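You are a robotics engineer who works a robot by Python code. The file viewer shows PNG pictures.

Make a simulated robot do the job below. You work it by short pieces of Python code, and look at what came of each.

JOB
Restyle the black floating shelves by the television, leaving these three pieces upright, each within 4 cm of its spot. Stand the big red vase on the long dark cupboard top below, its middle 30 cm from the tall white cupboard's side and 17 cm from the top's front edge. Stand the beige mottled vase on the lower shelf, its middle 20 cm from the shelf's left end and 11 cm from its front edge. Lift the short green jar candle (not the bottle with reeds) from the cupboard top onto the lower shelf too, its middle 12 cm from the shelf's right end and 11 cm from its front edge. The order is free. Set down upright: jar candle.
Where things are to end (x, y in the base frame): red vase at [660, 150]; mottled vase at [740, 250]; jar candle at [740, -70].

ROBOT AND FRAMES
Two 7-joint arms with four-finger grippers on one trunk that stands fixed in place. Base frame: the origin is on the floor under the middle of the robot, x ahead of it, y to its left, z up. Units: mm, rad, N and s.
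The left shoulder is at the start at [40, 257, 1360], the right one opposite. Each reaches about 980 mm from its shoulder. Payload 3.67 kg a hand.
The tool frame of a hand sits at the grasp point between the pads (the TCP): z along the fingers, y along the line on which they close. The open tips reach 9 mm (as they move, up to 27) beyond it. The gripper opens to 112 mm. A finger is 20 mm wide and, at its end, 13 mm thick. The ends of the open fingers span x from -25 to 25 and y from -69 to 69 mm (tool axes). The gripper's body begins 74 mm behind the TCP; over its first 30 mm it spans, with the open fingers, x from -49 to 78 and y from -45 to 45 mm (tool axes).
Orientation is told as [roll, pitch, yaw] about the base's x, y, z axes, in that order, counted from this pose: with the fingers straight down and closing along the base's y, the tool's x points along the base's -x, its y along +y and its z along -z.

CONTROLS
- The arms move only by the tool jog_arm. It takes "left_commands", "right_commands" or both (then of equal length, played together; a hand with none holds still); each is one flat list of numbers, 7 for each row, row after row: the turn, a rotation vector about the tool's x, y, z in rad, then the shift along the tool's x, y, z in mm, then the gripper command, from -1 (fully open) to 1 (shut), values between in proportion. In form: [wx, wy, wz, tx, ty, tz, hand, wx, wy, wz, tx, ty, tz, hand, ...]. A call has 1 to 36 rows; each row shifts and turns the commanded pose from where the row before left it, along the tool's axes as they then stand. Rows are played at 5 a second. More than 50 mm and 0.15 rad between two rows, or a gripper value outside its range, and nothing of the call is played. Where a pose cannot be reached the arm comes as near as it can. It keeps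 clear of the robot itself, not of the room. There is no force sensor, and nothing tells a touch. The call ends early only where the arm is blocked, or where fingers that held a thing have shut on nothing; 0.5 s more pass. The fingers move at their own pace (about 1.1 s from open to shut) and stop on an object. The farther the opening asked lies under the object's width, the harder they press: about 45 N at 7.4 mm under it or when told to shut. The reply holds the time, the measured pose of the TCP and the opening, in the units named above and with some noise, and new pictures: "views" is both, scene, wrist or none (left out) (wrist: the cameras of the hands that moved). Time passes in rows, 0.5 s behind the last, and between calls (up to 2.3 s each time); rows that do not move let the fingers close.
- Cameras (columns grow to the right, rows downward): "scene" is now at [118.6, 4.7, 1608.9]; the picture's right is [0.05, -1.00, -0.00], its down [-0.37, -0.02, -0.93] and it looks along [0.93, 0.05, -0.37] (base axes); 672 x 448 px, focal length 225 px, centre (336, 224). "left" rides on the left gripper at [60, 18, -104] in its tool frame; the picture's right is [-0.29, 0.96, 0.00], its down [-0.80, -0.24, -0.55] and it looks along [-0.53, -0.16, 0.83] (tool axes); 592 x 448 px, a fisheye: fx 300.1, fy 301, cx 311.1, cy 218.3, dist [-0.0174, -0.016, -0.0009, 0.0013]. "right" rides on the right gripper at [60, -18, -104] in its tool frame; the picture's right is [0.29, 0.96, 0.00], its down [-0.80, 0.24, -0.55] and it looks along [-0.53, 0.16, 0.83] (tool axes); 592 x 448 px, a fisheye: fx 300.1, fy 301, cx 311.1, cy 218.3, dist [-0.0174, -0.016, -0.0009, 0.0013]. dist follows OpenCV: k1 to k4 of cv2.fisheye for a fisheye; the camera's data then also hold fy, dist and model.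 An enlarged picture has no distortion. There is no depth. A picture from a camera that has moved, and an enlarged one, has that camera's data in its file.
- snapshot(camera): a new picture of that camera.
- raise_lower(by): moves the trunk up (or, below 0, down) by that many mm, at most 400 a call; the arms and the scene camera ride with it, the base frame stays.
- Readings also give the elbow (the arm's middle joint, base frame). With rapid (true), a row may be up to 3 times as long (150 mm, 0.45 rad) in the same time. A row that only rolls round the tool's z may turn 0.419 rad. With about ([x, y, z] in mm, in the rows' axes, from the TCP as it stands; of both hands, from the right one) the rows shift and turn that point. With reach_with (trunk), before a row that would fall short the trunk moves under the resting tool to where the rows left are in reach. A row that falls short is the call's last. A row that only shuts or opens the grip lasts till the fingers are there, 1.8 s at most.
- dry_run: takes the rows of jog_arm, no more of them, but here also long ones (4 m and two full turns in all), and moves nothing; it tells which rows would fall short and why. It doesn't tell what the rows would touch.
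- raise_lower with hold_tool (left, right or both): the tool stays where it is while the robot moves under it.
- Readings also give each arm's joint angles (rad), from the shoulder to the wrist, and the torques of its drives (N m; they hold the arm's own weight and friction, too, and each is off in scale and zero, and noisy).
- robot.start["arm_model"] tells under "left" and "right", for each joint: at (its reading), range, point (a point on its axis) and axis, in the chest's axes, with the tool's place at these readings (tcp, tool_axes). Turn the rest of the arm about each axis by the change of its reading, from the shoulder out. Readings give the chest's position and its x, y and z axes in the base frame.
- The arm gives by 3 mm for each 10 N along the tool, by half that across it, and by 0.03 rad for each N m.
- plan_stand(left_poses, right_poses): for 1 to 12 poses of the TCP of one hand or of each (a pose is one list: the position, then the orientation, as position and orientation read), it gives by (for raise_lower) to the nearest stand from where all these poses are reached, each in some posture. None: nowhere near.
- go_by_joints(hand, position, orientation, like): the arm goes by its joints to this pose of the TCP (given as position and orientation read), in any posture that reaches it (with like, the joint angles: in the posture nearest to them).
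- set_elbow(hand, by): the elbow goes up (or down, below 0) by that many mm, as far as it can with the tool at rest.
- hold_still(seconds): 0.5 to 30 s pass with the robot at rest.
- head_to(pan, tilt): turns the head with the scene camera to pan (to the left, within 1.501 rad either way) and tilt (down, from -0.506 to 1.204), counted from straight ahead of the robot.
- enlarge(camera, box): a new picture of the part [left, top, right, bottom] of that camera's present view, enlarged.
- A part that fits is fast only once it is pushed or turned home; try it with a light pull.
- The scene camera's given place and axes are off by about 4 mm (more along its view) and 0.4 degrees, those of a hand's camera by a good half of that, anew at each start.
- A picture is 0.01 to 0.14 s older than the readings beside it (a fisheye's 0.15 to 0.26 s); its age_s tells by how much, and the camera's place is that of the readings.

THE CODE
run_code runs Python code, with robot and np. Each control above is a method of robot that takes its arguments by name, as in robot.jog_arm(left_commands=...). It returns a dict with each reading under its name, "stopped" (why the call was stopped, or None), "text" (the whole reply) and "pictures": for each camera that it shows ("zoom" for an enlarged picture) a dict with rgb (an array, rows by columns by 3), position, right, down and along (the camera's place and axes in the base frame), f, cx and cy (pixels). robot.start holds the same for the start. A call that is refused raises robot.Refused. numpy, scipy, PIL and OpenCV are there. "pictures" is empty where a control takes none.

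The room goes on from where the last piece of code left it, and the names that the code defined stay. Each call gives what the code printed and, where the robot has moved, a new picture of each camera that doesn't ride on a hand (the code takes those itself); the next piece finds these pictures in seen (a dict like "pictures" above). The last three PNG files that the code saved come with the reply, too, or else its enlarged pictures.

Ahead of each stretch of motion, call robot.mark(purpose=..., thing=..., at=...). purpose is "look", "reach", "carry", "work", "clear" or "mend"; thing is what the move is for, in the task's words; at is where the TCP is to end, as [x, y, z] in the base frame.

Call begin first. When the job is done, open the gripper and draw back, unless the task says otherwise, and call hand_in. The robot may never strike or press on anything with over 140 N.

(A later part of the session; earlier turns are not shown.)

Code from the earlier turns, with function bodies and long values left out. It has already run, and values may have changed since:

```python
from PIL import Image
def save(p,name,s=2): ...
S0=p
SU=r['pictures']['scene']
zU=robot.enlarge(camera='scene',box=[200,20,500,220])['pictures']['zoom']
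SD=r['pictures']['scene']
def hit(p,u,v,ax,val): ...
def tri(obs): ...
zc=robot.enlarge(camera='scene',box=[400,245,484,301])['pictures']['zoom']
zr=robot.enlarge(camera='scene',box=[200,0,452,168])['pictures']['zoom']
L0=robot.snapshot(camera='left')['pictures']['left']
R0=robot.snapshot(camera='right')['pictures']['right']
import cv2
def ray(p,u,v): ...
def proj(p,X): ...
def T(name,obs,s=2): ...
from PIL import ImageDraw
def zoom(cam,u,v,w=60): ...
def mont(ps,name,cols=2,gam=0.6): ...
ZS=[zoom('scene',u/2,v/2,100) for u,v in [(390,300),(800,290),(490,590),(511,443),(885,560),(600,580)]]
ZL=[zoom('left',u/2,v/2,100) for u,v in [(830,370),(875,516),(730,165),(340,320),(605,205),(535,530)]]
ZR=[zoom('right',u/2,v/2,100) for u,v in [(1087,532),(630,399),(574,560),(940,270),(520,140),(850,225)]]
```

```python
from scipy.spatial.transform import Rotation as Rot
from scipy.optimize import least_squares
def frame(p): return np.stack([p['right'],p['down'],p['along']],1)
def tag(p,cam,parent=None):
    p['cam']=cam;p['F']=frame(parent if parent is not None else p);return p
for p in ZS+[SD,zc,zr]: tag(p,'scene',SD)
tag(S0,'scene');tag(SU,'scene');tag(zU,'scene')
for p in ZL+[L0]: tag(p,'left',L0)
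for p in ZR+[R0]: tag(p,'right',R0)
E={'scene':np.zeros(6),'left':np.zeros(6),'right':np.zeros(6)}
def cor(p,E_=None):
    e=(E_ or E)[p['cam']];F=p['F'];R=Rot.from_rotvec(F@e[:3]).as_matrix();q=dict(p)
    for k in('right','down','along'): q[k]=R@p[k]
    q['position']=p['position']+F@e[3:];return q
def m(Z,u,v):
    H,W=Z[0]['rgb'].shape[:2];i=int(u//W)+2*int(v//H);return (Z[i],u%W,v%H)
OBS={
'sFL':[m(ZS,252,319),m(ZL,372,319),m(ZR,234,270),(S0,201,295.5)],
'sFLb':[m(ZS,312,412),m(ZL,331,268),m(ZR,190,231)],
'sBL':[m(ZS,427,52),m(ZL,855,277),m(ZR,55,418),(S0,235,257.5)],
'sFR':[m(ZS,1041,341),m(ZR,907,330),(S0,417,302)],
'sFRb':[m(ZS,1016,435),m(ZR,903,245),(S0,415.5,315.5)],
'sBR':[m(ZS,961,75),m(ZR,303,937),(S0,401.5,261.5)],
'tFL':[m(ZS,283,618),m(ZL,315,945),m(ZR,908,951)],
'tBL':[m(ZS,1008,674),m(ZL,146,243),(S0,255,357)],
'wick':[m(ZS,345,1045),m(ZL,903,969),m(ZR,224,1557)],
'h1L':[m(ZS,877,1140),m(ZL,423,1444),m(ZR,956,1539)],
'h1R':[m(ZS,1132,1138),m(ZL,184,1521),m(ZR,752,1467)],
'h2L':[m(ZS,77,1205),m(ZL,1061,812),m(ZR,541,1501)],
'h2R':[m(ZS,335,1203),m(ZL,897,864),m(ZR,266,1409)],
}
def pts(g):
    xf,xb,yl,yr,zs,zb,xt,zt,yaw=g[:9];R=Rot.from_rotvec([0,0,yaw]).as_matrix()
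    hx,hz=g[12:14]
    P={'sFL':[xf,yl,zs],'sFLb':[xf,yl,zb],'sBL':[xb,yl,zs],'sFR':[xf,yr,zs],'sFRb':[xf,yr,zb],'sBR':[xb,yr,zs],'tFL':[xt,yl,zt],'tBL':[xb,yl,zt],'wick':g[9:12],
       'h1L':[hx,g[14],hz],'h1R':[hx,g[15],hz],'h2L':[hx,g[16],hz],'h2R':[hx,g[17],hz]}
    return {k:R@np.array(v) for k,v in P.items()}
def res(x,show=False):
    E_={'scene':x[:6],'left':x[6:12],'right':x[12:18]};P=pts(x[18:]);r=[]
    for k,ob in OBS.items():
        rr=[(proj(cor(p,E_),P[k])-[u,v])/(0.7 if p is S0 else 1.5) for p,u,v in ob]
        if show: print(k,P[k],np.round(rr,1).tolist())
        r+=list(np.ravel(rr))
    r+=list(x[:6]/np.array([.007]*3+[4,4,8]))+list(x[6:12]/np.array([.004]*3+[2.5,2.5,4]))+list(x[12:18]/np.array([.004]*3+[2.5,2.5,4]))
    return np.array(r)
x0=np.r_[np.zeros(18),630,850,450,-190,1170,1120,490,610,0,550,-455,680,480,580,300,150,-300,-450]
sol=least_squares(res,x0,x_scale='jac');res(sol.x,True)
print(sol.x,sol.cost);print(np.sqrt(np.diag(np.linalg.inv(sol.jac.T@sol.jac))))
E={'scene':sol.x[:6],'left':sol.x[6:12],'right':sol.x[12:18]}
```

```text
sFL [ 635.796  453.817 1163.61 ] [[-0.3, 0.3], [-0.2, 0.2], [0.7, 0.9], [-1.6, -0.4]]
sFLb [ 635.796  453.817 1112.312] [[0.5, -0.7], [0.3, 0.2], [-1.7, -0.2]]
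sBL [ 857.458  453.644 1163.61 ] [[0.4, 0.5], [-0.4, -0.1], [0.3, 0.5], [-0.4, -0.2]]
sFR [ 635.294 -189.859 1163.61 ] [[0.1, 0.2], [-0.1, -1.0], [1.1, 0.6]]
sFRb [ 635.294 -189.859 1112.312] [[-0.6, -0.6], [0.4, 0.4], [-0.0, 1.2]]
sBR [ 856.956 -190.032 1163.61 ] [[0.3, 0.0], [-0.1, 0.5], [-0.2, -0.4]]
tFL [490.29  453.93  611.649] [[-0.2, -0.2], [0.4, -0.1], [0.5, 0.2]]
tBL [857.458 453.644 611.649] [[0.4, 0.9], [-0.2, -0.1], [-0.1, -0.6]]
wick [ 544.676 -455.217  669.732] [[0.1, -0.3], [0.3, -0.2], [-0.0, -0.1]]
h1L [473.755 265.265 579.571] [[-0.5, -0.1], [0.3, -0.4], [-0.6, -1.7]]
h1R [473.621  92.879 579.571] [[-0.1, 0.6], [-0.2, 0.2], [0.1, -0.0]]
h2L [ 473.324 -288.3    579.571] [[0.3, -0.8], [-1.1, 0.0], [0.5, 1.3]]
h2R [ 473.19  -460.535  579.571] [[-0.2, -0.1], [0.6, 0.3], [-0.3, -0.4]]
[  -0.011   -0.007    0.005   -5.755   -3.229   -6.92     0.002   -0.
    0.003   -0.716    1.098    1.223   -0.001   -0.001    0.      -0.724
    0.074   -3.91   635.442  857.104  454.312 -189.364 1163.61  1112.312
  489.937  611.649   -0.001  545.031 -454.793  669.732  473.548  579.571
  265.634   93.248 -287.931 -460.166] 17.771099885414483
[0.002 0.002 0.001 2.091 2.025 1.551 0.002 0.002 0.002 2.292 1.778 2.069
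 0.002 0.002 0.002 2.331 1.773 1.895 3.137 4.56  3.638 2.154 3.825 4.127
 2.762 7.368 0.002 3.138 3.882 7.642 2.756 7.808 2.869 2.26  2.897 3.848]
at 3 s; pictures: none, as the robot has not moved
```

```python
from scipy import ndimage as ndi
def rays(p,uv):
    return np.array([ray(p,u,v)[1] for u,v in uv])
def redmask(p):
    a=p['rgb'].astype(float);mk=(a[...,0]>70)&(a[...,0]>1.9*a[...,1])&(a[...,0]>1.9*a[...,2])
    mk=ndi.binary_closing(mk,iterations=3);mk=ndi.binary_fill_holes(mk);lb,n=ndi.label(mk);return lb==(1+np.argmax(ndi.sum(mk,lb,range(1,n+1))))
def profile(p,mk,cx,cy,zs):
    out=[];th=np.linspace(0,2*np.pi,72)
    H,W=mk.shape
    for z in zs:
        best=0
        for r in np.arange(5,130,0.5):
            uv=proj(p,np.c_[cx+r*np.cos(th),cy+r*np.sin(th),np.full(72,z)]).astype(int)
            ok=(uv[:,0]>=0)&(uv[:,0]<W)&(uv[:,1]>=0)&(uv[:,1]<H)
            if mk[uv[ok,1],uv[ok,0]].mean()>0.97: best=r
            else: break
        out.append(best)
    return np.array(out)
def bearing(p,u,v):
    o,d=ray(p,u,v);return np.arctan2(d[1],d[0])
zl=tag(zoom('left',268,290,130),'left',L0)
out=[]
for p in (zr,S0,SU,zl):
    q=cor(p);mk=redmask(p);ed=mk&~ndi.binary_erosion(mk);v,u=np.nonzero(ed);d=rays(q,np.c_[u+.5,v+.5]);b=np.arctan2(d[:,1],d[:,0]);print(q['position'],b.min(),b.max());out.append((q['position'][:2],(b.min()+b.max())/2,(b.max()-b.min())/2))
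def axis2(out):
    A=[];B=[]
    for o,b,h in out:
        n=np.array([-np.sin(b),np.cos(b)]);A.append(n);B.append(n@o)
    c=np.linalg.lstsq(np.array(A),np.array(B),rcond=None)[0];print('axis',c,'R',[round(np.linalg.norm(c-o)*np.sin(h),1) for o,b,h in out]);return c
cr=axis2(out)
zs=np.arange(1160,1540,10)
pr=[profile(cor(p),redmask(p),*cr,zs) for p in (zr,S0,SU)]
for z,*a in zip(zs,*pr): print(z,a)
def overlay(p,rings,name,s=2,gam=0.7):
    q=cor(p);a=(255*(p['rgb']/255.)**gam).astype(np.uint8);im=Image.fromarray(a);im=im.resize((int(im.width*s),int(im.height*s)),Image.LANCZOS);d=ImageDraw.Draw(im);th=np.linspace(0,2*np.pi,73)
    for cx,cy,z,r in rings:
        uv=proj(q,np.c_[cx+r*np.cos(th),cy+r*np.sin(th),np.full(73,z)])*s;d.line([tuple(x) for x in uv],fill=(0,255,255),width=1)
    im.save(name)
Image.fromarray((redmask(zr)*255).astype(np.uint8)).save('mk.png')
overlay(zr,[(*cr,z,r) for z,r in list(zip(zs,pr[0]))[::3]],'o1.png')
overlay(zl,[(*cr,z,r) for z,r in list(zip(zs,pr[0]))[::3]],'o2.png',1.5)
```

```text
[  99.068    5.457 1570.337] -0.09765775811690015 0.19966886123618943
[ 113.057   10.174 1614.446] -0.10779775342201729 0.19697317306948556
[ 103.49     9.567 1659.477] -0.10587808574072856 0.19475304451536551
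[ 274.218  273.855 1737.689] -0.663847003651042 -0.30032626520150996
axis [726.073  37.414] R [np.float64(93.0), np.float64(93.1), np.float64(93.3), np.float64(92.2)]
code8:15: RuntimeWarning: Mean of empty slice.
  if mk[uv[ok,1],uv[ok,0]].mean()>0.97: best=r
numpy/_core/_methods.py:144: RuntimeWarning: invalid value encountered in scalar divide
  ret = ret.dtype.type(ret / rcount)
1160 [np.float64(33.0), np.float64(35.5), np.float64(0.0)]
1170 [np.float64(46.5), np.float64(45.5), np.float64(0.0)]
1180 [np.float64(50.5), np.float64(50.0), np.float64(0.0)]
1190 [np.float64(55.5), np.float64(55.0), np.float64(0.0)]
1200 [np.float64(60.5), np.float64(59.5), np.float64(0.0)]
1210 [np.float64(64.0), np.float64(64.0), np.float64(18.0)]
1220 [np.float64(67.0), np.float64(67.5), np.float64(31.5)]
1230 [np.float64(70.0), np.float64(70.5), np.float64(45.0)]
1240 [np.float64(73.0), np.float64(73.0), np.float64(58.5)]
1250 [np.float64(76.0), np.float64(76.0), np.float64(72.0)]
1260 [np.float64(78.5), np.float64(78.5), np.float64(79.0)]
1270 [np.float64(82.0), np.float64(82.0), np.float64(81.5)]
1280 [np.float64(84.5), np.float64(84.5), np.float64(83.5)]
1290 [np.float64(86.0), np.float64(86.0), np.float64(86.0)]
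1300 [np.float64(88.0), np.float64(88.5), np.float64(88.5)]
1310 [np.float64(89.5), np.float64(90.0), np.float64(91.0)]
1320 [np.float64(91.5), np.float64(87.5), np.float64(91.0)]
1330 [np.float64(92.5), np.float64(85.0), np.float64(88.5)]
1340 [np.float64(92.5), np.float64(85.5), np.float64(89.0)]
1350 [np.float64(91.5), np.float64(88.0), np.float64(90.0)]
1360 [np.float64(91.5), np.float64(92.5), np.float64(92.5)]
1370 [np.float64(87.5), np.float64(89.0), np.float64(90.0)]
1380 [np.float64(83.0), np.float64(84.5), np.float64(84.5)]
1390 [np.float64(78.0), np.float64(78.5), np.float64(78.5)]
1400 [np.float64(67.0), np.float64(68.5), np.float64(69.5)]
1410 [np.float64(59.0), np.float64(60.0), np.float64(59.5)]
1420 [np.float64(55.5), np.float64(51.5), np.float64(53.0)]
1430 [np.float64(55.5), np.float64(51.5), np.float64(53.5)]
1440 [np.float64(56.0), np.float64(55.5), np.float64(57.0)]
1450 [np.float64(59.5), np.float64(60.5), np.float64(60.0)]
1460 [np.float64(38.0), np.float64(55.0), np.float64(55.5)]
1470 [np.float64(9.5), np.float64(22.5), np.float64(29.0)]
1480 [np.float64(0.0), np.float64(5.5), np.float64(9.0)]
1490 [np.float64(0.0), np.float64(5.0), np.float64(0.0)]
1500 [np.float64(0.0), np.float64(0.0), np.float64(0.0)]
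1510 [np.float64(0.0), np.float64(0.0), np.float64(0.0)]
1520 [np.float64(0.0), np.float64(0.0), np.float64(0.0)]
1530 [np.float64(0.0), np.float64(0.0), np.float64(0.0)]
at 3 s; pictures: mk.png, o1.png, o2.png
```

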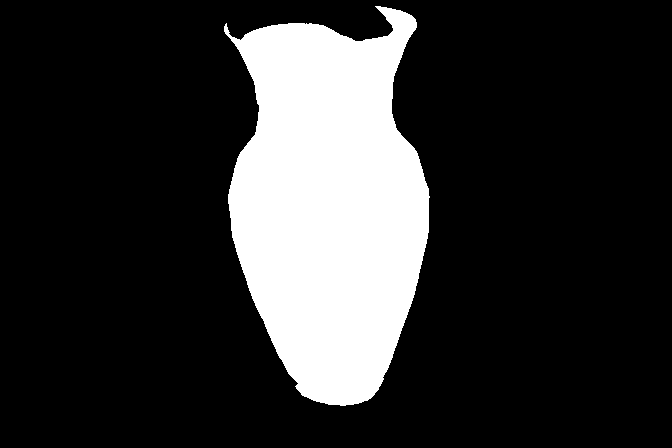

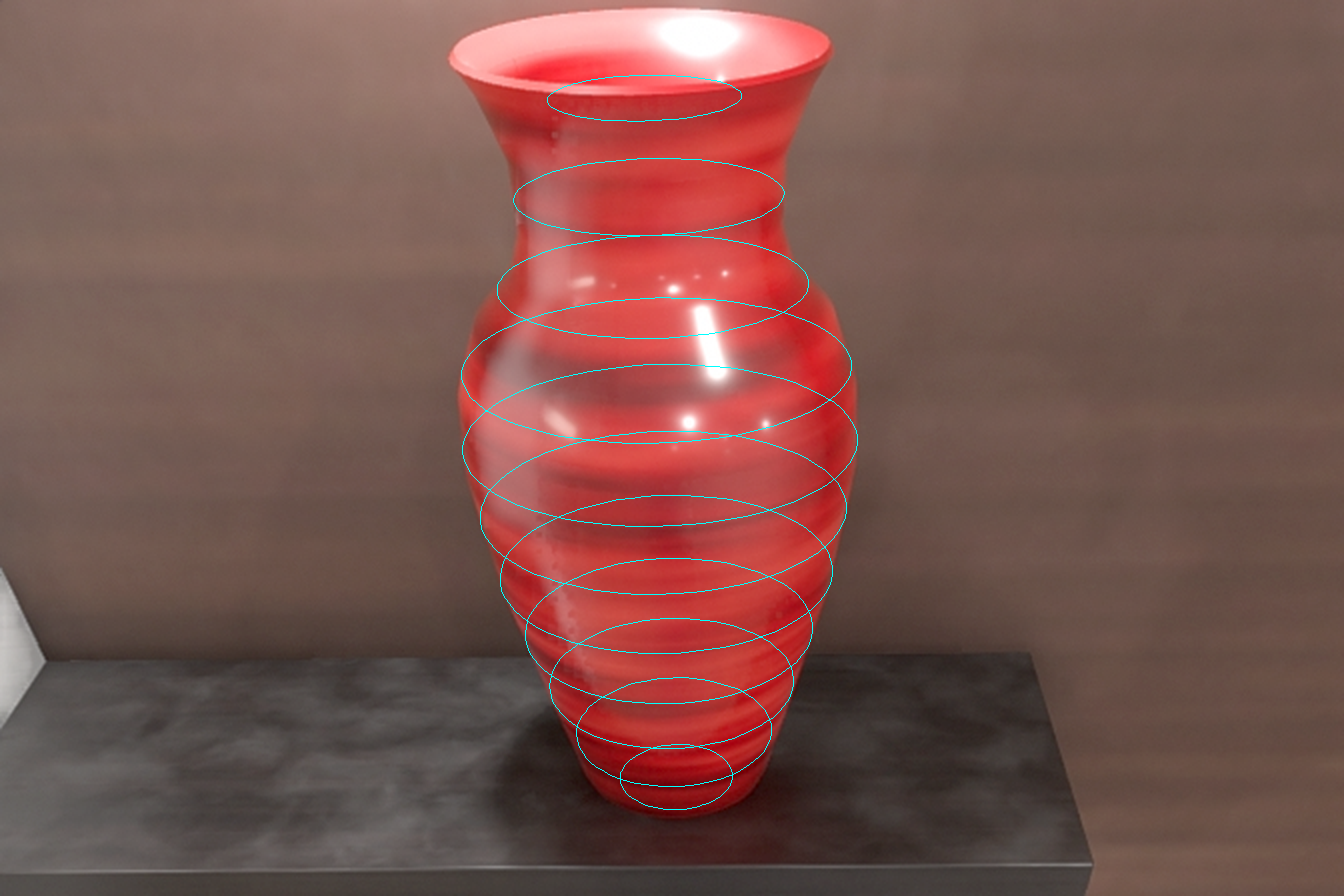

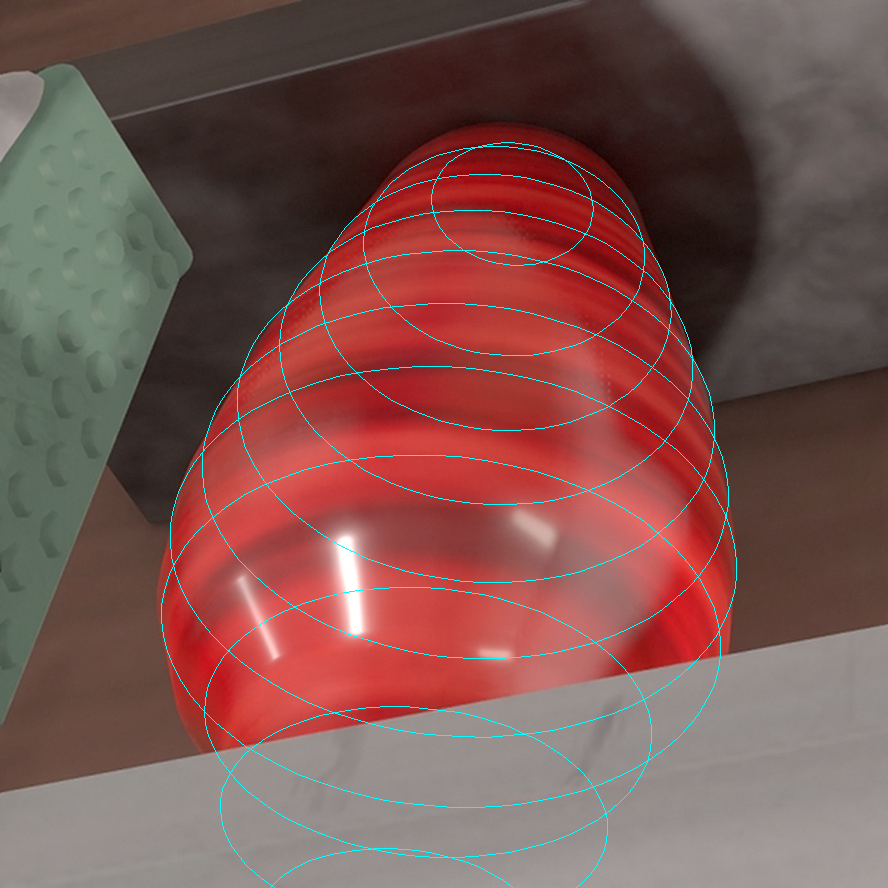

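```python
def fitring(obs,x0):
    def r(x):
        out=[]
        for p,uvs in obs:
            q=cor(p)
            for u,v in uvs:
                th=np.linspace(0,2*np.pi,1441);uv=proj(q,np.c_[x[0]+x[3]*np.cos(th),x[1]+x[3]*np.sin(th),np.full(len(th),x[2])])
                out.append(cv2.pointPolygonTest(uv.astype(np.float32),(float(u),float(v)),True))
        return np.array(out)
    s=least_squares(r,x0,diff_step=1e-3);print(s.x,np.round(s.fun,1));return s.x
cand=fitring([(zc,np.array([(525,138),(672,272),(590,344),(433,212),(490,306),(625,182),(460,158)])/1.5),
 (ZR[4],np.array([(139,1545),(205,1477),(288,1575),(230,1641),(165,1612),(262,1508)])-[0,1184]),
 (ZL[3],np.array([(840,972),(878,939),(935,992),(903,1022)])-[592,592])],[545,-455,700,45])
overlay(zc,[(cand[0],cand[1],z,cand[3]) for z in (612,cand[2])],'o1.png',1.5)
robot.mark(purpose="look",thing="red vase and mottled vase",at=[451,-257,1494])
r=robot.head_to(pan=0.0,tilt=0.1); S1=tag(r['pictures']['scene'],'scene')
u,v=proj(cor(S1),[726,37,1440]);zn=tag(zoom('scene',u,v,100),'scene')
u,v=proj(cor(S1),[735,-65,1810]);zb=tag(zoom('scene',u,v,150),'scene')
save(zn,'zn.png');save(zb,'zb.png')
```

```text
[ 543.253 -453.666  703.436   40.362] [-0.4  0.6  0.7 -0.5  2.4  1.2  0.4 -1.3 -1.5 -0.9 -0.   0.1  0.6  0.2
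 -1.  -1.1  0.9]
at 5 s; pictures: scene, o1.png, zn.png, zb.png
```

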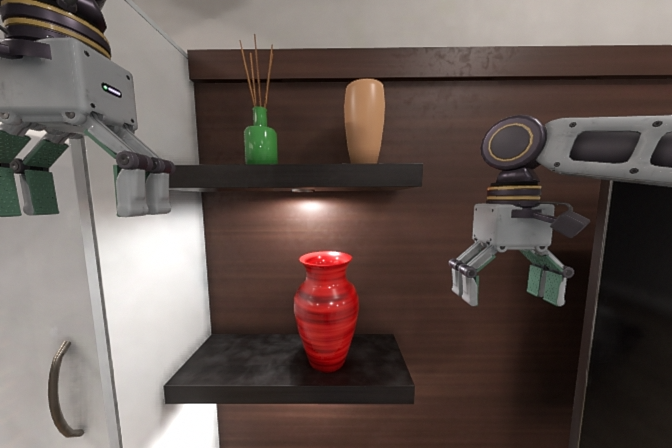

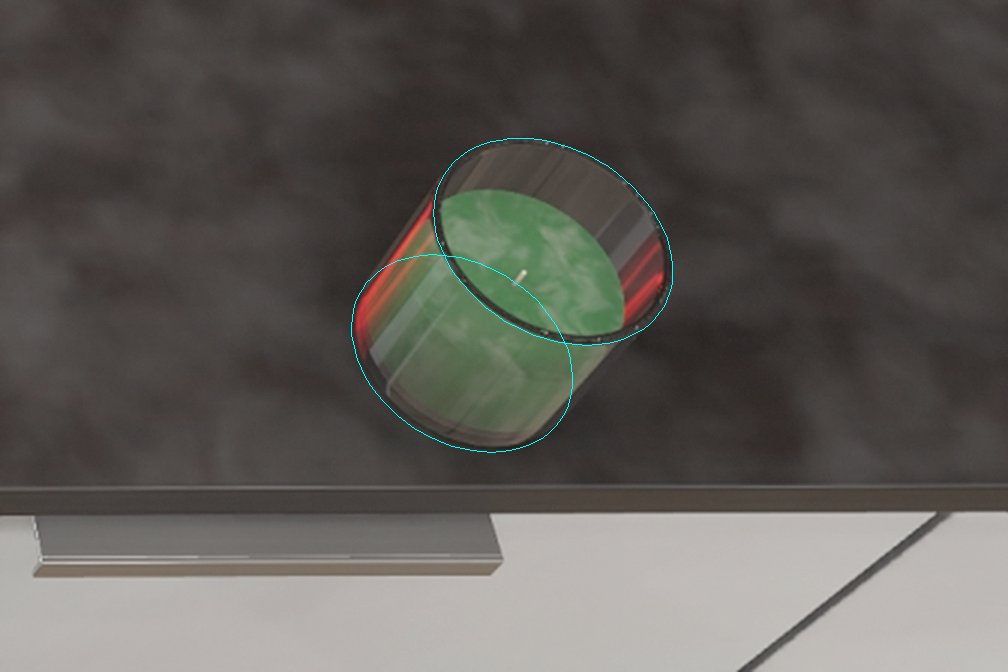

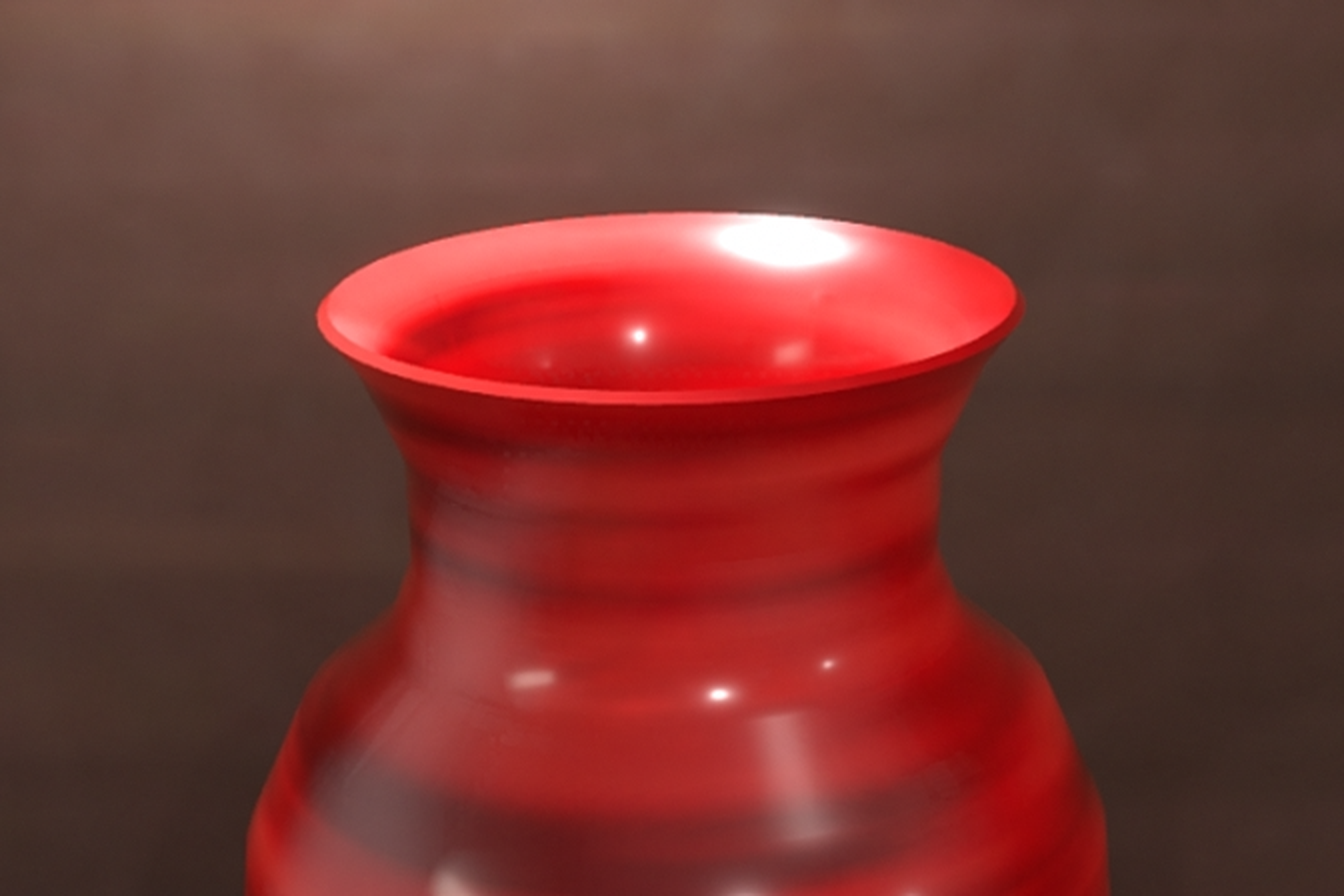

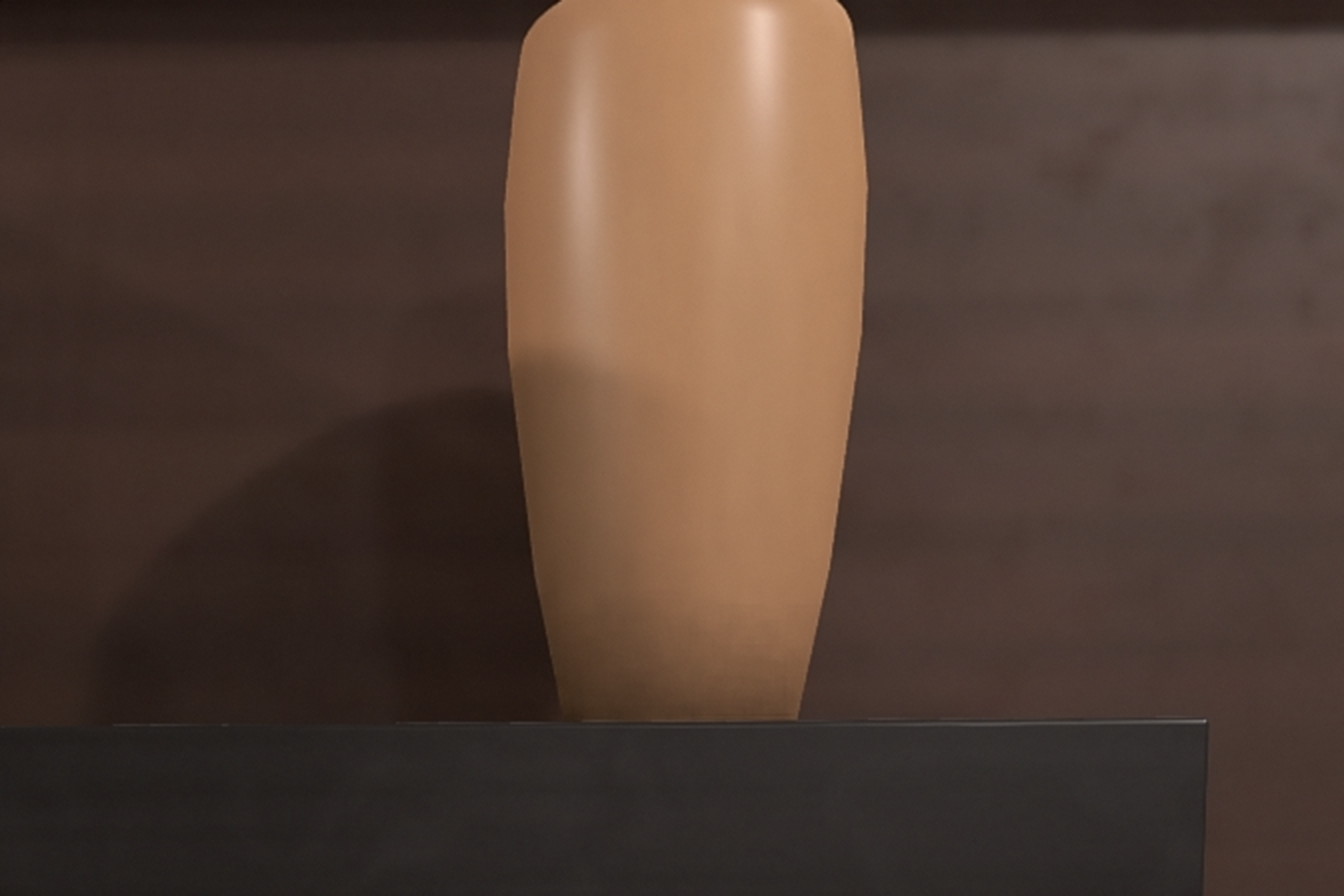

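```python
def sil(p,c,pairs,s=2):
    q=cor(p)
    for u,v in pairs:
        o,d=ray(q,u/s,v/s);t=((np.array(c)-o[:2])@d[:2])/(d[:2]@d[:2]);X=o+t*d
        print('  z %.1f r %.1f'%(X[2],np.linalg.norm(X[:2]-c)),end='')
    print()
rim=fitring([(zn,np.array([(317,320),(1025,304),(640,404),(690,213),(420,383),(900,378)])/2),(zr,np.array([(449,62),(833,48),(620,96),(655,9)])/2)],[726,37,1474,73])
for pr_ in [[(317,320),(1025,304)],[(352,365),(993,352)],[(385,425),(965,410)],[(408,470),(941,462)],[(412,555),(938,550)],[(395,605),(958,595)],[(310,690),(1040,665)],[(247,850),(1107,835)]]: sil(zn,cr,pr_)
q=cor(zb);print('upper shelf corner',hit(q,1208/2,720/2,0,635.4),hit(cor(S1),423,186,0,635.4))
o=q['position'];b=(bearing(q,505/2,205/2)+bearing(q,867/2,188/2))/2
for X in (715,745):
    cb=np.array([X,o[1]+(X-o[0])*np.tan(b)]);print(cb)
    for pr_ in [[(524,42),(853,25)],[(505,205),(867,188)],[(508,350),(862,338)],[(520,460),(846,455)],[(535,575),(830,570)],[(561,718),(799,716)]]: sil(zb,cb,pr_)
zh=tag(zoom('scene',540,215,300),'scene');save(zh,'zh.png')
zh2=tag(zoom('scene',100,120,300),'scene');save(zh2,'zh2.png')
```

```text
[ 723.94    37.526 1474.281   73.073] [ 0.9  0.3 -0.1 -1.7 -1.  -0.3 -0.4  0.5 -1.4 -1.2]
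  z 1473.1 r 73.1  z 1473.7 r 73.0
  z 1463.1 r 66.3  z 1463.2 r 66.4
  z 1449.9 r 59.9  z 1450.6 r 60.6
  z 1439.9 r 55.4  z 1439.3 r 55.6
  z 1421.7 r 54.9  z 1420.3 r 55.0
  z 1411.3 r 58.7  z 1410.7 r 59.1
  z 1395.0 r 76.5  z 1396.6 r 76.3
  z 1362.5 r 90.1  z 1360.8 r 90.4
upper shelf corner [ 635.4  -189.24 1716.56] [ 635.4   -191.505 1665.83 ]
[715.    -65.029]
  z 1917.2 r 45.3  z 1915.9 r 46.2
  z 1873.4 r 50.8  z 1872.5 r 50.8
  z 1833.8 r 50.0  z 1832.5 r 50.1
  z 1803.4 r 46.6  z 1801.2 r 46.2
  z 1771.3 r 42.3  z 1769.9 r 42.3
  z 1730.6 r 34.7  z 1729.5 r 34.1
[745.    -68.528]
  z 1931.0 r 47.6  z 1929.7 r 48.5
  z 1885.0 r 53.3  z 1884.1 r 53.3
  z 1843.5 r 52.5  z 1842.2 r 52.6
  z 1811.6 r 48.9  z 1809.3 r 48.5
  z 1777.8 r 44.4  z 1776.4 r 44.4
  z 1735.2 r 36.4  z 1734.0 r 35.8
at 5 s; pictures: zh.png, zh2.png
```

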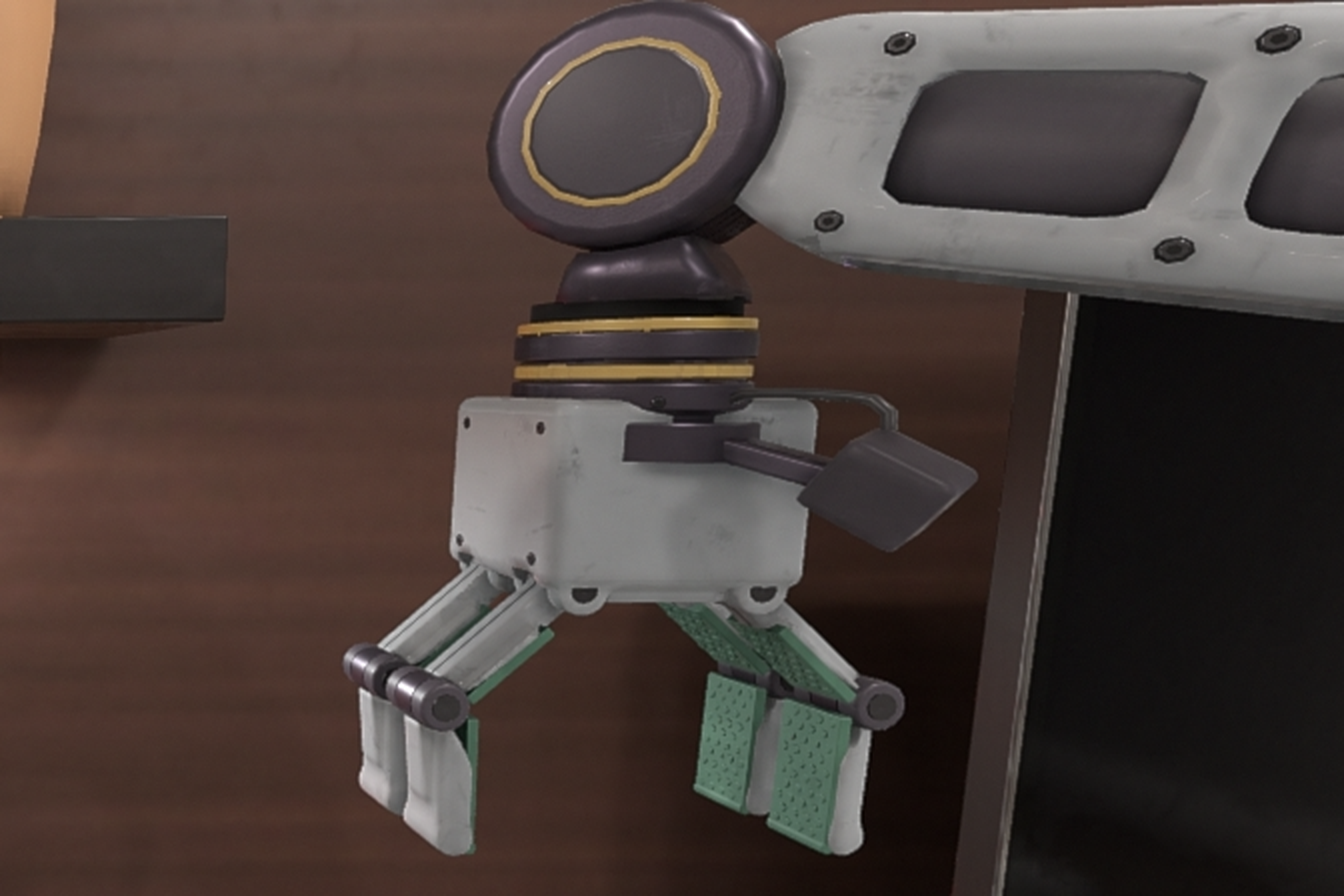

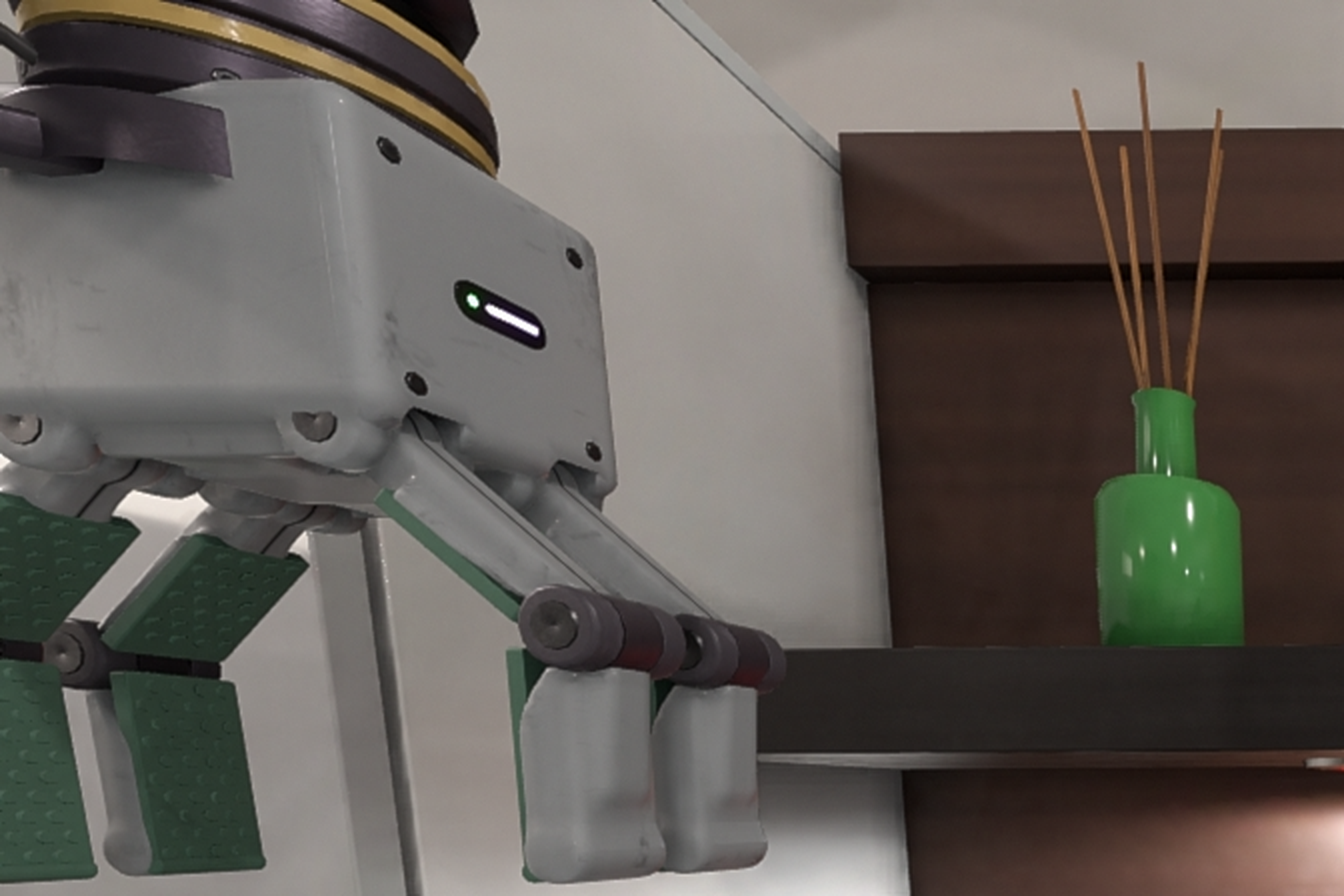

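```python
from scipy.spatial.transform import Slerp
from scipy.interpolate import PchipInterpolator
R00=np.diag([-1.,1,-1])
def o2R(o): return Rot.from_euler('xyz',o).as_matrix()@R00
def R2o(R): return Rot.from_matrix(R@R00).as_euler('xyz')
ST=dict(r)
def upd(r):
    global ST
    ST.update({k:v for k,v in r.items() if k!='pictures'})
def pose(h): return np.array(ST[h+'_position'],float),o2R(ST[h+'_orientation'])
def box(x,y,z,st=3):
    g=np.meshgrid(*[np.linspace(a,b,max(2,int(abs(b-a)/st)+1)) for a,b in(x,y,z)]);return np.stack([a.ravel() for a in g],1)
def tipz(g):
    return 27-55+np.sqrt(55**2-(g/2-15.3)**2)
def finger(g,sg,st=2):
    t=tipz(g)
    return np.vstack([box(x,(sg*g/2,sg*(g/2+13)),(t-40,t),st) for x in((5,25),(-25,-5))]+[box((-27,27),(sg*(g/2+2),sg*(g/2+17)),(t-54,t-40),4)])
def body(h):
    s=1 if h=='left' else -1
    sp=np.random.RandomState(0).randn(400,3);sp=sp/np.linalg.norm(sp,axis=1)[:,None]*50+[0,0,-221]
    return np.vstack([box((-49,45),(-45,45),(-135,-74),10),box((45,90),(0,s*45),(-135,-95),10),box((-35,35),(-35,35),(-180,-135),12),sp])
PROF=np.array([(44,0),(60,36),(84,116),(93,175),(90.3,198),(76.4,232),(59,247),(55,257),(55.5,276),(60.2,286.5),(66.3,299),(73,309),(70.5,311),(62.8,301),(56.5,288),(51.5,277),(51,257),(55,245),(72,230),(86,198),(89,175),(80,116),(56,36),(40,6),(0,6),(0,0)],float)
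def sdf_prof(P,c,prof=PROF):
    q=np.c_[np.hypot(P[:,0]-c[0],P[:,1]-c[1]),P[:,2]-c[2]];a=prof;b=np.roll(prof,-1,0);e=b-a
    w=q[:,None]-a;t=np.clip((w*e).sum(-1)/(e*e).sum(-1),0,1);d=np.linalg.norm(w-t[...,None]*e,axis=-1).min(1)
    cond=((a[:,1]>q[:,1:2])!=(b[:,1]>q[:,1:2]))&(q[:,0:1]<a[:,0]+(q[:,1:2]-a[:,1])*e[:,0]/np.where(e[:,1]==0,1e-9,e[:,1]))
    return np.where(cond.sum(1)%2==1,-d,d)
FURN={'upper':([635,-190,1665],[857,454,1716]),'lower':([635,-190,1112],[857,454,1164]),'top':([472,-2500,0],[857,454,612]),'white':([465,454,0],[900,1000,2200]),'wall':([857,-2500,0],[900,454,2200]),'tv':([740,-2200,740],[857,-720,1700])}
def dbox(P,lo,hi):
    q=np.maximum(np.array(lo)-P,P-np.array(hi));return np.linalg.norm(np.maximum(q,0),axis=1)+np.minimum(q.max(1),0)
def rimpose(h,c,phi,beta,alpha,d0,off=0):
    s=1 if h=='left' else -1;phi,beta,alpha=np.radians([phi,beta,alpha])
    er=np.array([-np.cos(phi),s*np.sin(phi),0]);t=np.array([-np.sin(phi),-s*np.cos(phi),0]);Z=np.array([0,0,1.])
    w=np.sin(alpha)*er+np.cos(alpha)*Z;n=np.cos(alpha)*er-np.sin(alpha)*Z
    z=-(np.cos(beta)*w+np.sin(beta)*t);y=s*n;R=np.stack([np.cross(y,z),y,z],1)
    return np.array(c)+71*er+310*Z-d0*w+off*n,R
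VR=np.array([725,37.5,1164.])
def touch(p,R,sg):
    for hg in np.arange(20,-10,-0.25):
        F=finger(10,sg)+[0,sg*(hg-5),0]
        d=sdf_prof(F@R.T+p,VR)
        if d.min()<0: return hg,F[d.argmin()][[0,2]]
for beta in(30,40):
  for d0 in(4,9):
    for al in(22,25,28,31):
        p,R=rimpose('left',VR,80,beta,al,d0);a,b=touch(p,R,1),touch(p,R,-1);B=body('left')@R.T+p
        print(beta,d0,al,'outer',a,'inner',b,'gap',a[0]+b[0],'shelf %.0f mid %.0f'%(dbox(B,*FURN['upper']).min(),B[:,1].min()-VR[1]))
```

```text
30 4 22 outer (np.float64(1.75), array([-7.   ,  0.027])) inner (np.float64(13.25), array([-25.   ,  26.027])) gap 15.0 shelf -2 mid 30
30 4 25 outer (np.float64(1.75), array([-7.   ,  0.027])) inner (np.float64(12.25), array([-25.   ,  26.027])) gap 14.0 shelf 0 mid 32
30 4 28 outer (np.float64(2.25), array([25.   , 26.027])) inner (np.float64(11.5), array([-25.   ,  26.027])) gap 13.75 shelf 3 mid 35
30 4 31 outer (np.float64(4.5), array([25.   , 26.027])) inner (np.float64(10.5), array([-25.   ,  26.027])) gap 15.0 shelf 7 mid 38
30 9 22 outer (np.float64(2.0), array([-7.   , -5.973])) inner (np.float64(14.25), array([-25.   ,  26.027])) gap 16.25 shelf -1 mid 28
30 9 25 outer (np.float64(2.25), array([25.   , 26.027])) inner (np.float64(13.25), array([-25.   ,  26.027])) gap 15.5 shelf 1 mid 30
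30 9 28 outer (np.float64(4.75), array([25.   , 26.027])) inner (np.float64(12.25), array([-25.   ,  26.027])) gap 17.0 shelf 5 mid 33
30 9 31 outer (np.float64(7.25), array([25.   , 26.027])) inner (np.float64(11.25), array([-25.   ,  26.027])) gap 18.5 shelf 10 mid 35
40 4 22 outer (np.float64(2.0), array([-5.   ,  0.027])) inner (np.float64(11.5), array([-25.   ,  26.027])) gap 13.5 shelf 33 mid 23
40 4 25 outer (np.float64(2.0), array([-5.   ,  0.027])) inner (np.float64(11.0), array([-25.   ,  26.027])) gap 13.0 shelf 35 mid 25
40 4 28 outer (np.float64(3.5), array([25.   , 26.027])) inner (np.float64(10.5), array([-25.   ,  26.027])) gap 14.0 shelf 38 mid 28
40 4 31 outer (np.float64(5.75), array([25.   , 26.027])) inner (np.float64(10.0), array([-25.   ,  26.027])) gap 15.75 shelf 41 mid 30
40 9 22 outer (np.float64(2.0), array([-5.   , -5.973])) inner (np.float64(13.5), array([-25.   ,  26.027])) gap 15.5 shelf 34 mid 22
40 9 25 outer (np.float64(3.5), array([25.   , 26.027])) inner (np.float64(12.5), array([-25.   ,  26.027])) gap 16.0 shelf 37 mid 23
40 9 28 outer (np.float64(6.0), array([25.   , 26.027])) inner (np.float64(11.75), array([-25.   ,  26.027])) gap 17.75 shelf 40 mid 25
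40 9 31 outer (np.float64(8.5), array([25.   , 26.027])) inner (np.float64(11.0), array([-25.   ,  26.027])) gap 19.5 shelf 43 mid 27
at 5 s; pictures: none, as the robot has not moved
```

```python
def g2c(g): return float(np.clip(1-2*g/112.,-1,1))
def path(wps,n,ts=None,ease=True):
    P=np.array([w[0] for w in wps],float);Rs=Rot.from_matrix([w[1] for w in wps]);G=np.array([w[2] for w in wps],float)
    if ts is None:
        d=np.maximum(np.linalg.norm(np.diff(P,axis=0),axis=1),(Rs[:-1].inv()*Rs[1:]).magnitude()*330)+1e-3;ts=np.r_[0,np.cumsum(d)]
    ts=np.array(ts,float)/ts[-1];u=(np.arange(n)+.5)/n
    v=np.minimum(1,np.minimum(u,1-u)/0.2+0.1) if ease else np.ones(n);s=np.clip(np.r_[0,np.cumsum(v)]/v.sum(),0,1)
    return list(zip(PchipInterpolator(ts,P)(s),Slerp(ts,Rs)(s).as_matrix(),np.interp(s,ts,G)))
def rows(pa):
    out=[]
    for (p0,R0_,_),(p1,R1,g) in zip(pa[:-1],pa[1:]):
        out.append(np.r_[Rot.from_matrix(R0_.T@R1).as_rotvec(),R0_.T@(p1-p0),g2c(g)])
    out=np.array(out)
    a,b=np.linalg.norm(out[:,:3],axis=1).max(),np.linalg.norm(out[:,3:6],axis=1).max()
    if a>0.15 or b>50: print('LONG ROW',a,b)
    return [float(x) for x in out.ravel()]
def handpts(h,p,R,g): return np.vstack([finger(max(g,10),1,4),finger(max(g,10),-1,4),body(h)])@R.T+p
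def check(h,pa,vase=None):
    o={k:round(min(dbox(handpts(h,*w),*b).min() for w in pa)) for k,b in FURN.items()}
    if vase is not None: o['red']=[round(sdf_prof(handpts(h,*w),vase).min()) for w in pa]
    print(h,o)
def brief(r):
    upd(r);print('stopped',r['stopped'],'t',r['t'],'chest',r.get('chest position'))
    for h in('left','right'):
        if h+'_position' in r: print(h,r[h+'_position'],r[h+'_orientation'],r[h+'_finger_gap'],'q',r[h+'_joint angles'],'tq',r[h+'_joint torques'],'el',r[h+'_elbow'])
GR={h:rimpose(h,VR,80,40,26,7,-4) for h in('left','right')}
PRE={h:GR[h][0]+np.array([-32,0,58]) for h in GR}
PA={}
for h in GR:
    print(GR[h][0],R2o(GR[h][1]))
    check(h,path([(PRE[h],GR[h][1],40),(GR[h][0],GR[h][1],40)],12,ease=False),VR)
    for dy in (8,14,20):
        check(h,path([(PRE[h]+[0,dy if h=='left' else -dy,0],GR[h][1],40),(GR[h][0],GR[h][1],40)],12,ease=False),VR)
    s=1 if h=='left' else -1
    PRE[h]=PRE[h]+[0,14*s,0]
    PA[h]=path([(*pose(h),112),(PRE[h]+[-70,20*s,25],GR[h][1],45),(PRE[h],GR[h][1],40)],16)
    check(h,PA[h],VR)
print(robot.dry_run(left_commands=rows(PA['left']),right_commands=rows(PA['right']))['text'])
```

```text
[ 713.828  100.859 1469.462] [-0.567 -0.616  0.527]
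left {'upper': 3, 'lower': 258, 'top': 810, 'white': 255, 'wall': 102, 'tv': 776, 'red': [14, 9, 5, 2, 2, 2, 4, 6, 7, 9, 10, 12, 10]}
left {'upper': 3, 'lower': 258, 'top': 810, 'white': 247, 'wall': 102, 'tv': 776, 'red': [18, 14, 10, 7, 6, 6, 7, 8, 10, 11, 12, 12, 10]}
left {'upper': 3, 'lower': 258, 'top': 810, 'white': 241, 'wall': 102, 'tv': 776, 'red': [22, 18, 14, 11, 10, 10, 10, 11, 11, 12, 13, 13, 10]}
left {'upper': 3, 'lower': 258, 'top': 810, 'white': 235, 'wall': 102, 'tv': 776, 'red': [27, 22, 18, 15, 14, 13, 12, 13, 13, 13, 13, 13, 10]}
left {'upper': 4, 'lower': 316, 'top': 868, 'white': 162, 'wall': 134, 'tv': 791, 'red': [357, 349, 333, 307, 279, 251, 224, 199, 174, 151, 128, 104, 78, 55, 38, 28, 22]}
[ 713.828  -25.859 1469.462] [ 0.567 -0.616 -0.527]
right {'upper': 3, 'lower': 258, 'top': 810, 'white': 435, 'wall': 102, 'tv': 612, 'red': [14, 9, 5, 2, 2, 2, 4, 6, 7, 9, 10, 12, 10]}
right {'upper': 3, 'lower': 258, 'top': 810, 'white': 435, 'wall': 102, 'tv': 609, 'red': [18, 14, 10, 7, 6, 6, 7, 8, 10, 11, 12, 12, 10]}
right {'upper': 3, 'lower': 258, 'top': 810, 'white': 435, 'wall': 102, 'tv': 603, 'red': [22, 18, 14, 11, 10, 10, 10, 11, 11, 12, 13, 13, 10]}
right {'upper': 3, 'lower': 258, 'top': 810, 'white': 435, 'wall': 102, 'tv': 598, 'red': [27, 22, 18, 15, 14, 13, 12, 13, 13, 13, 13, 13, 10]}
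right {'upper': 4, 'lower': 316, 'top': 868, 'white': 449, 'wall': 134, 'tv': 470, 'red': [264, 258, 245, 226, 205, 185, 167, 149, 133, 119, 106, 90, 75, 56, 39, 28, 22]}
right hand would fall short: row 13, 14, 15, 16 (row 13: joint 2 at its end (1 is at the shoulder); short by 11.0 mm and 0.0 rad; another posture of the arm reaches the last pose; with reach_with the robot looks for a place from which the rows are in reach)
at 5 s; pictures: scene
```

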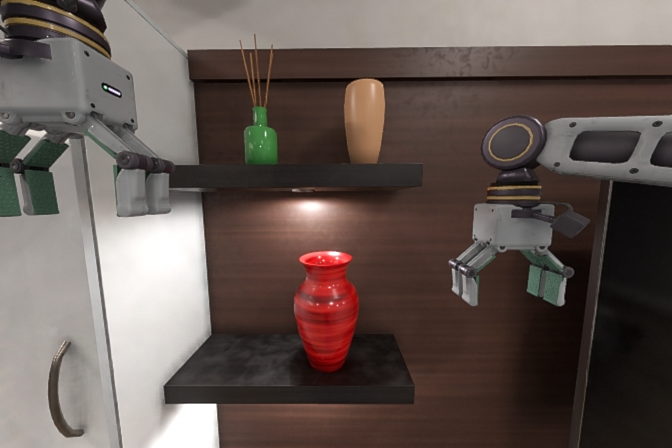

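```python
AM=robot.start['arm_model']
def fk(h,q,cz=None):
    M=AM[h];R=np.eye(3);t=np.zeros(3);J=[];A=[]
    for i in range(7):
        p=np.array(M['point'][i]);a=np.array(M['axis'][i]);J.append(R@p+t);A.append(R@a)
        Ri=cv2.Rodrigues(a/np.linalg.norm(a)*(q[i]-M['at'][i]))[0];t=t+R@(p-Ri@p);R=R@Ri
    C=np.array(ST['chest axes']).T;c=np.array(ST['chest position'],float)
    if cz is not None: c[2]=cz
    return C@(R@np.array(M['tcp'])+t)+c,C@R@np.array(M['tool_axes']).T,np.array(J)@C.T+c,np.array(A)@C.T
def ik(h,p,R,q0,cz=None,it=60):
    q=np.array(q0,float);lim=np.array(AM[h]['range'])
    for _ in range(it):
        pp,RR,J,A=fk(h,q,cz);e=np.r_[(p-pp)/300,Rot.from_matrix(R@RR.T).as_rotvec()]
        if np.linalg.norm(e)<1e-4: break
        Jm=np.vstack([np.cross(A,pp-J).T/300,A.T])
        dq=Jm.T@np.linalg.solve(Jm@Jm.T+1e-3*np.eye(6),e)
        bad=((q<=lim[:,0])&(dq<0))|((q>=lim[:,1])&(dq>0))
        if bad.any():
            Jm[:,bad]=0;dq=Jm.T@np.linalg.solve(Jm@Jm.T+1e-3*np.eye(6),e)
        q=np.clip(q+dq*min(1,0.4/max(1e-9,np.abs(dq).max())),lim[:,0],lim[:,1])
    return q,np.linalg.norm(e)
def allik(h,p,R,cz=None,n=60):
    rs=np.random.RandomState(1);lim=np.array(AM[h]['range']);o=[]
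    for _ in range(n):
        q,e=ik(h,p,R,rs.uniform(lim[:,0],lim[:,1]),cz)
        if e<1e-3: o.append((q,fk(h,q,cz)[2][3],np.minimum(q-lim[:,0],lim[:,1]-q).min()))
    return sorted(o,key=lambda x:(np.sign(x[0][5]),x[1][2]))
for h in GR:
    print(h,fk(h,ST[h+'_joint angles'])[0],ST[h+'_position'],ST[h+'_joint angles'])
    for q,el,mg in allik(h,*GR[h]): print(q,el.round(),round(mg,2))
```

```text
left [ 329.59   256.478 1637.349] [334.3, 256.1, 1635.4] [0.11, 2.534, 0.66, 1.578, -0.436, 2.012, -2.546]
[ 1.226 -0.075 -0.18   1.511  0.239 -1.903  0.713] [ 381.  224. 1272.] 0.1
[ 1.215 -0.377  0.108  1.511 -0.177 -1.911  0.429] [ 360.  130. 1276.] 0.02
[ 1.217 -0.393  0.123  1.511 -0.198 -1.909  0.415] [ 358.  126. 1277.] 0.01
[ 1.217 -0.397  0.127  1.511 -0.204 -1.908  0.411] [ 358.  125. 1277.] 0.0
[ 1.302  0.169 -0.428  1.511  0.572 -1.813  0.931] [ 385.  302. 1296.] 0.19
[ 1.398  0.329 -0.629  1.512  0.793 -1.709  1.061] [ 379.  352. 1328.] 0.3
[ 1.477  0.417 -0.766  1.512  0.921 -1.632  1.127] [ 372.  378. 1352.] 0.37
[ 1.506  0.443 -0.814  1.512  0.961 -1.606  1.147] [ 369.  386. 1361.] 0.4
[ 1.578  0.497 -0.926  1.512  1.05  -1.543  1.187] [ 362.  401. 1382.] 0.46
[ 1.618  0.522 -0.985  1.512  1.093 -1.51   1.205] [ 358.  408. 1393.] 0.5
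[ 1.814  0.601 -1.266  1.512  1.28  -1.358  1.267] [ 337.  430. 1443.] 0.65
[ 1.858  0.611 -1.326  1.512  1.317 -1.326  1.276] [ 332.  433. 1454.] 0.68
[-0.801  2.566  1.154  1.511  1.74  -0.971  1.292] [ 273.  423. 1567.] 0.0
[-0.801  2.566  1.154  1.511  1.74  -0.971  1.292] [ 273.  423. 1567.] 0.0
[-0.801  2.566  1.154  1.511  1.74  -0.971  1.292] [ 273.  423. 1567.] 0.0
[-0.801  2.566  1.154  1.511  1.74  -0.971  1.292] [ 273.  423. 1567.] 0.0
[-0.801  2.566  1.154  1.511  1.74  -0.971  1.292] [ 273.  423. 1567.] 0.0
[-0.801  2.566  1.154  1.511  1.74  -0.971  1.292] [ 273.  423. 1567.] 0.0
[-0.801  2.566  1.154  1.511  1.74  -0.971  1.292] [ 273.  423. 1567.] 0.0
[-0.801  2.566  1.154  1.511  1.74  -0.971  1.292] [ 273.  423. 1567.] 0.0
[-0.801  2.566  1.154  1.511  1.74  -0.971  1.292] [ 273.  423. 1567.] 0.0
[ 2.477  0.51  -2.185  1.512  1.904 -0.856  1.255] [ 253.  405. 1600.] 0.38
[ 2.559  0.451 -2.313  1.512  2.033 -0.779  1.211] [ 239.  388. 1621.] 0.25
[ 2.594  0.421 -2.369  1.512  2.098 -0.745  1.184] [ 233.  380. 1630.] 0.2
[ 2.703  0.294 -2.562  1.512  2.38  -0.631  1.043] [ 211.  341. 1658.] 0.0
[ 2.703  0.294 -2.562  1.512  2.38  -0.631  1.043] [ 211.  341. 1658.] 0.0
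[ 1.513  0.449 -0.824  1.512 -2.172  1.6   -1.99 ] [ 369.  388. 1363.] 0.41
[ 1.577  0.497 -0.925  1.512 -2.093  1.544 -1.955] [ 362.  401. 1382.] 0.46
[ 1.836  0.607 -1.296  1.512 -1.843  1.342 -1.87 ] [ 334.  431. 1449.] 0.67
[-1.152  2.513  1.635  1.512 -1.716  1.231 -1.846] [ 317.  437. 1485.] 0.0
[-1.152  2.513  1.635  1.512 -1.716  1.231 -1.846] [ 317.  437. 1485.] 0.0
[-0.801  2.566  1.154  1.512 -1.402  0.971 -1.849] [ 273.  423. 1567.] 0.0
[-0.801  2.566  1.154  1.512 -1.402  0.971 -1.849] [ 273.  423. 1567.] 0.0
[-0.801  2.566  1.154  1.512 -1.402  0.971 -1.849] [ 273.  423. 1567.] 0.0
[-0.801  2.566  1.153  1.512 -1.402  0.971 -1.849] [ 273.  423. 1567.] 0.0
[-0.801  2.566  1.153  1.512 -1.402  0.971 -1.849] [ 273.  423. 1567.] 0.0
[ 2.578  0.435 -2.343  1.512 -1.074  0.761 -1.944] [ 236.  384. 1626.] 0.22
right [ 446.772 -256.428 1495.831] [450.6, -257.1, 1493.3] [-0.309, 2.346, 0.873, 1.719, 2.382, -1.796, 0.71]
[ 1.223 -0.395 -0.033  1.432 -0.131 -1.862  0.592] [ 356. -120. 1280.] 0.01
[ 1.223 -0.396 -0.032  1.432 -0.132 -1.862  0.591] [ 356. -120. 1280.] 0.01
[ 1.223 -0.397 -0.032  1.432 -0.132 -1.862  0.591] [ 356. -120. 1280.] 0.0
[ 1.223 -0.397 -0.032  1.432 -0.133 -1.862  0.591] [ 356. -120. 1280.] 0.0
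[ 1.333  0.024 -0.473  1.431  0.472 -1.796  0.983] [ 389. -250. 1305.] 0.21
[ 1.443  0.191 -0.692  1.431  0.725 -1.696  1.131] [ 390. -303. 1340.] 0.31
[ 1.506  0.257 -0.8    1.431  0.834 -1.64   1.189] [ 387. -324. 1360.] 0.37
[ 1.528  0.277 -0.836  1.431  0.868 -1.62   1.206] [ 386. -330. 1367.] 0.39
[ 1.648  0.362 -1.021  1.431  1.029 -1.518  1.279] [ 377. -355. 1403.] 0.49
[ 1.828  0.437 -1.28   1.431  1.227 -1.372  1.349] [ 359. -377. 1453.] 0.63
[ 1.831  0.438 -1.285  1.431  1.23  -1.37   1.35 ] [ 359. -377. 1454.] 0.64
[ 2.476  0.332 -2.194  1.432  1.951 -0.835  1.338] [ 266. -346. 1616.] 0.37
[ 2.478  0.331 -2.197  1.432  1.955 -0.833  1.337] [ 266. -346. 1617.] 0.37
[ 2.559  0.267 -2.325  1.432  2.108 -0.753  1.281] [ 249. -326. 1636.] 0.24
[ 2.694  0.108 -2.565  1.432  2.493 -0.616  1.088] [ 217. -277. 1665.] 0.0
[ 2.694  0.108 -2.566  1.432  2.494 -0.616  1.088] [ 217. -277. 1665.] 0.0
[ 1.549  0.294 -0.869  1.432 -2.244  1.603 -1.921] [ 385. -335. 1373.] 0.4
[ 1.901  0.453 -1.382  1.432 -1.842  1.315 -1.774] [ 351. -382. 1473.] 0.69
[ 2.565  0.261 -2.334  1.432 -1.021  0.747 -1.865] [ 248. -325. 1637.] 0.23
at 5 s; pictures: none, as the robot has not moved
```

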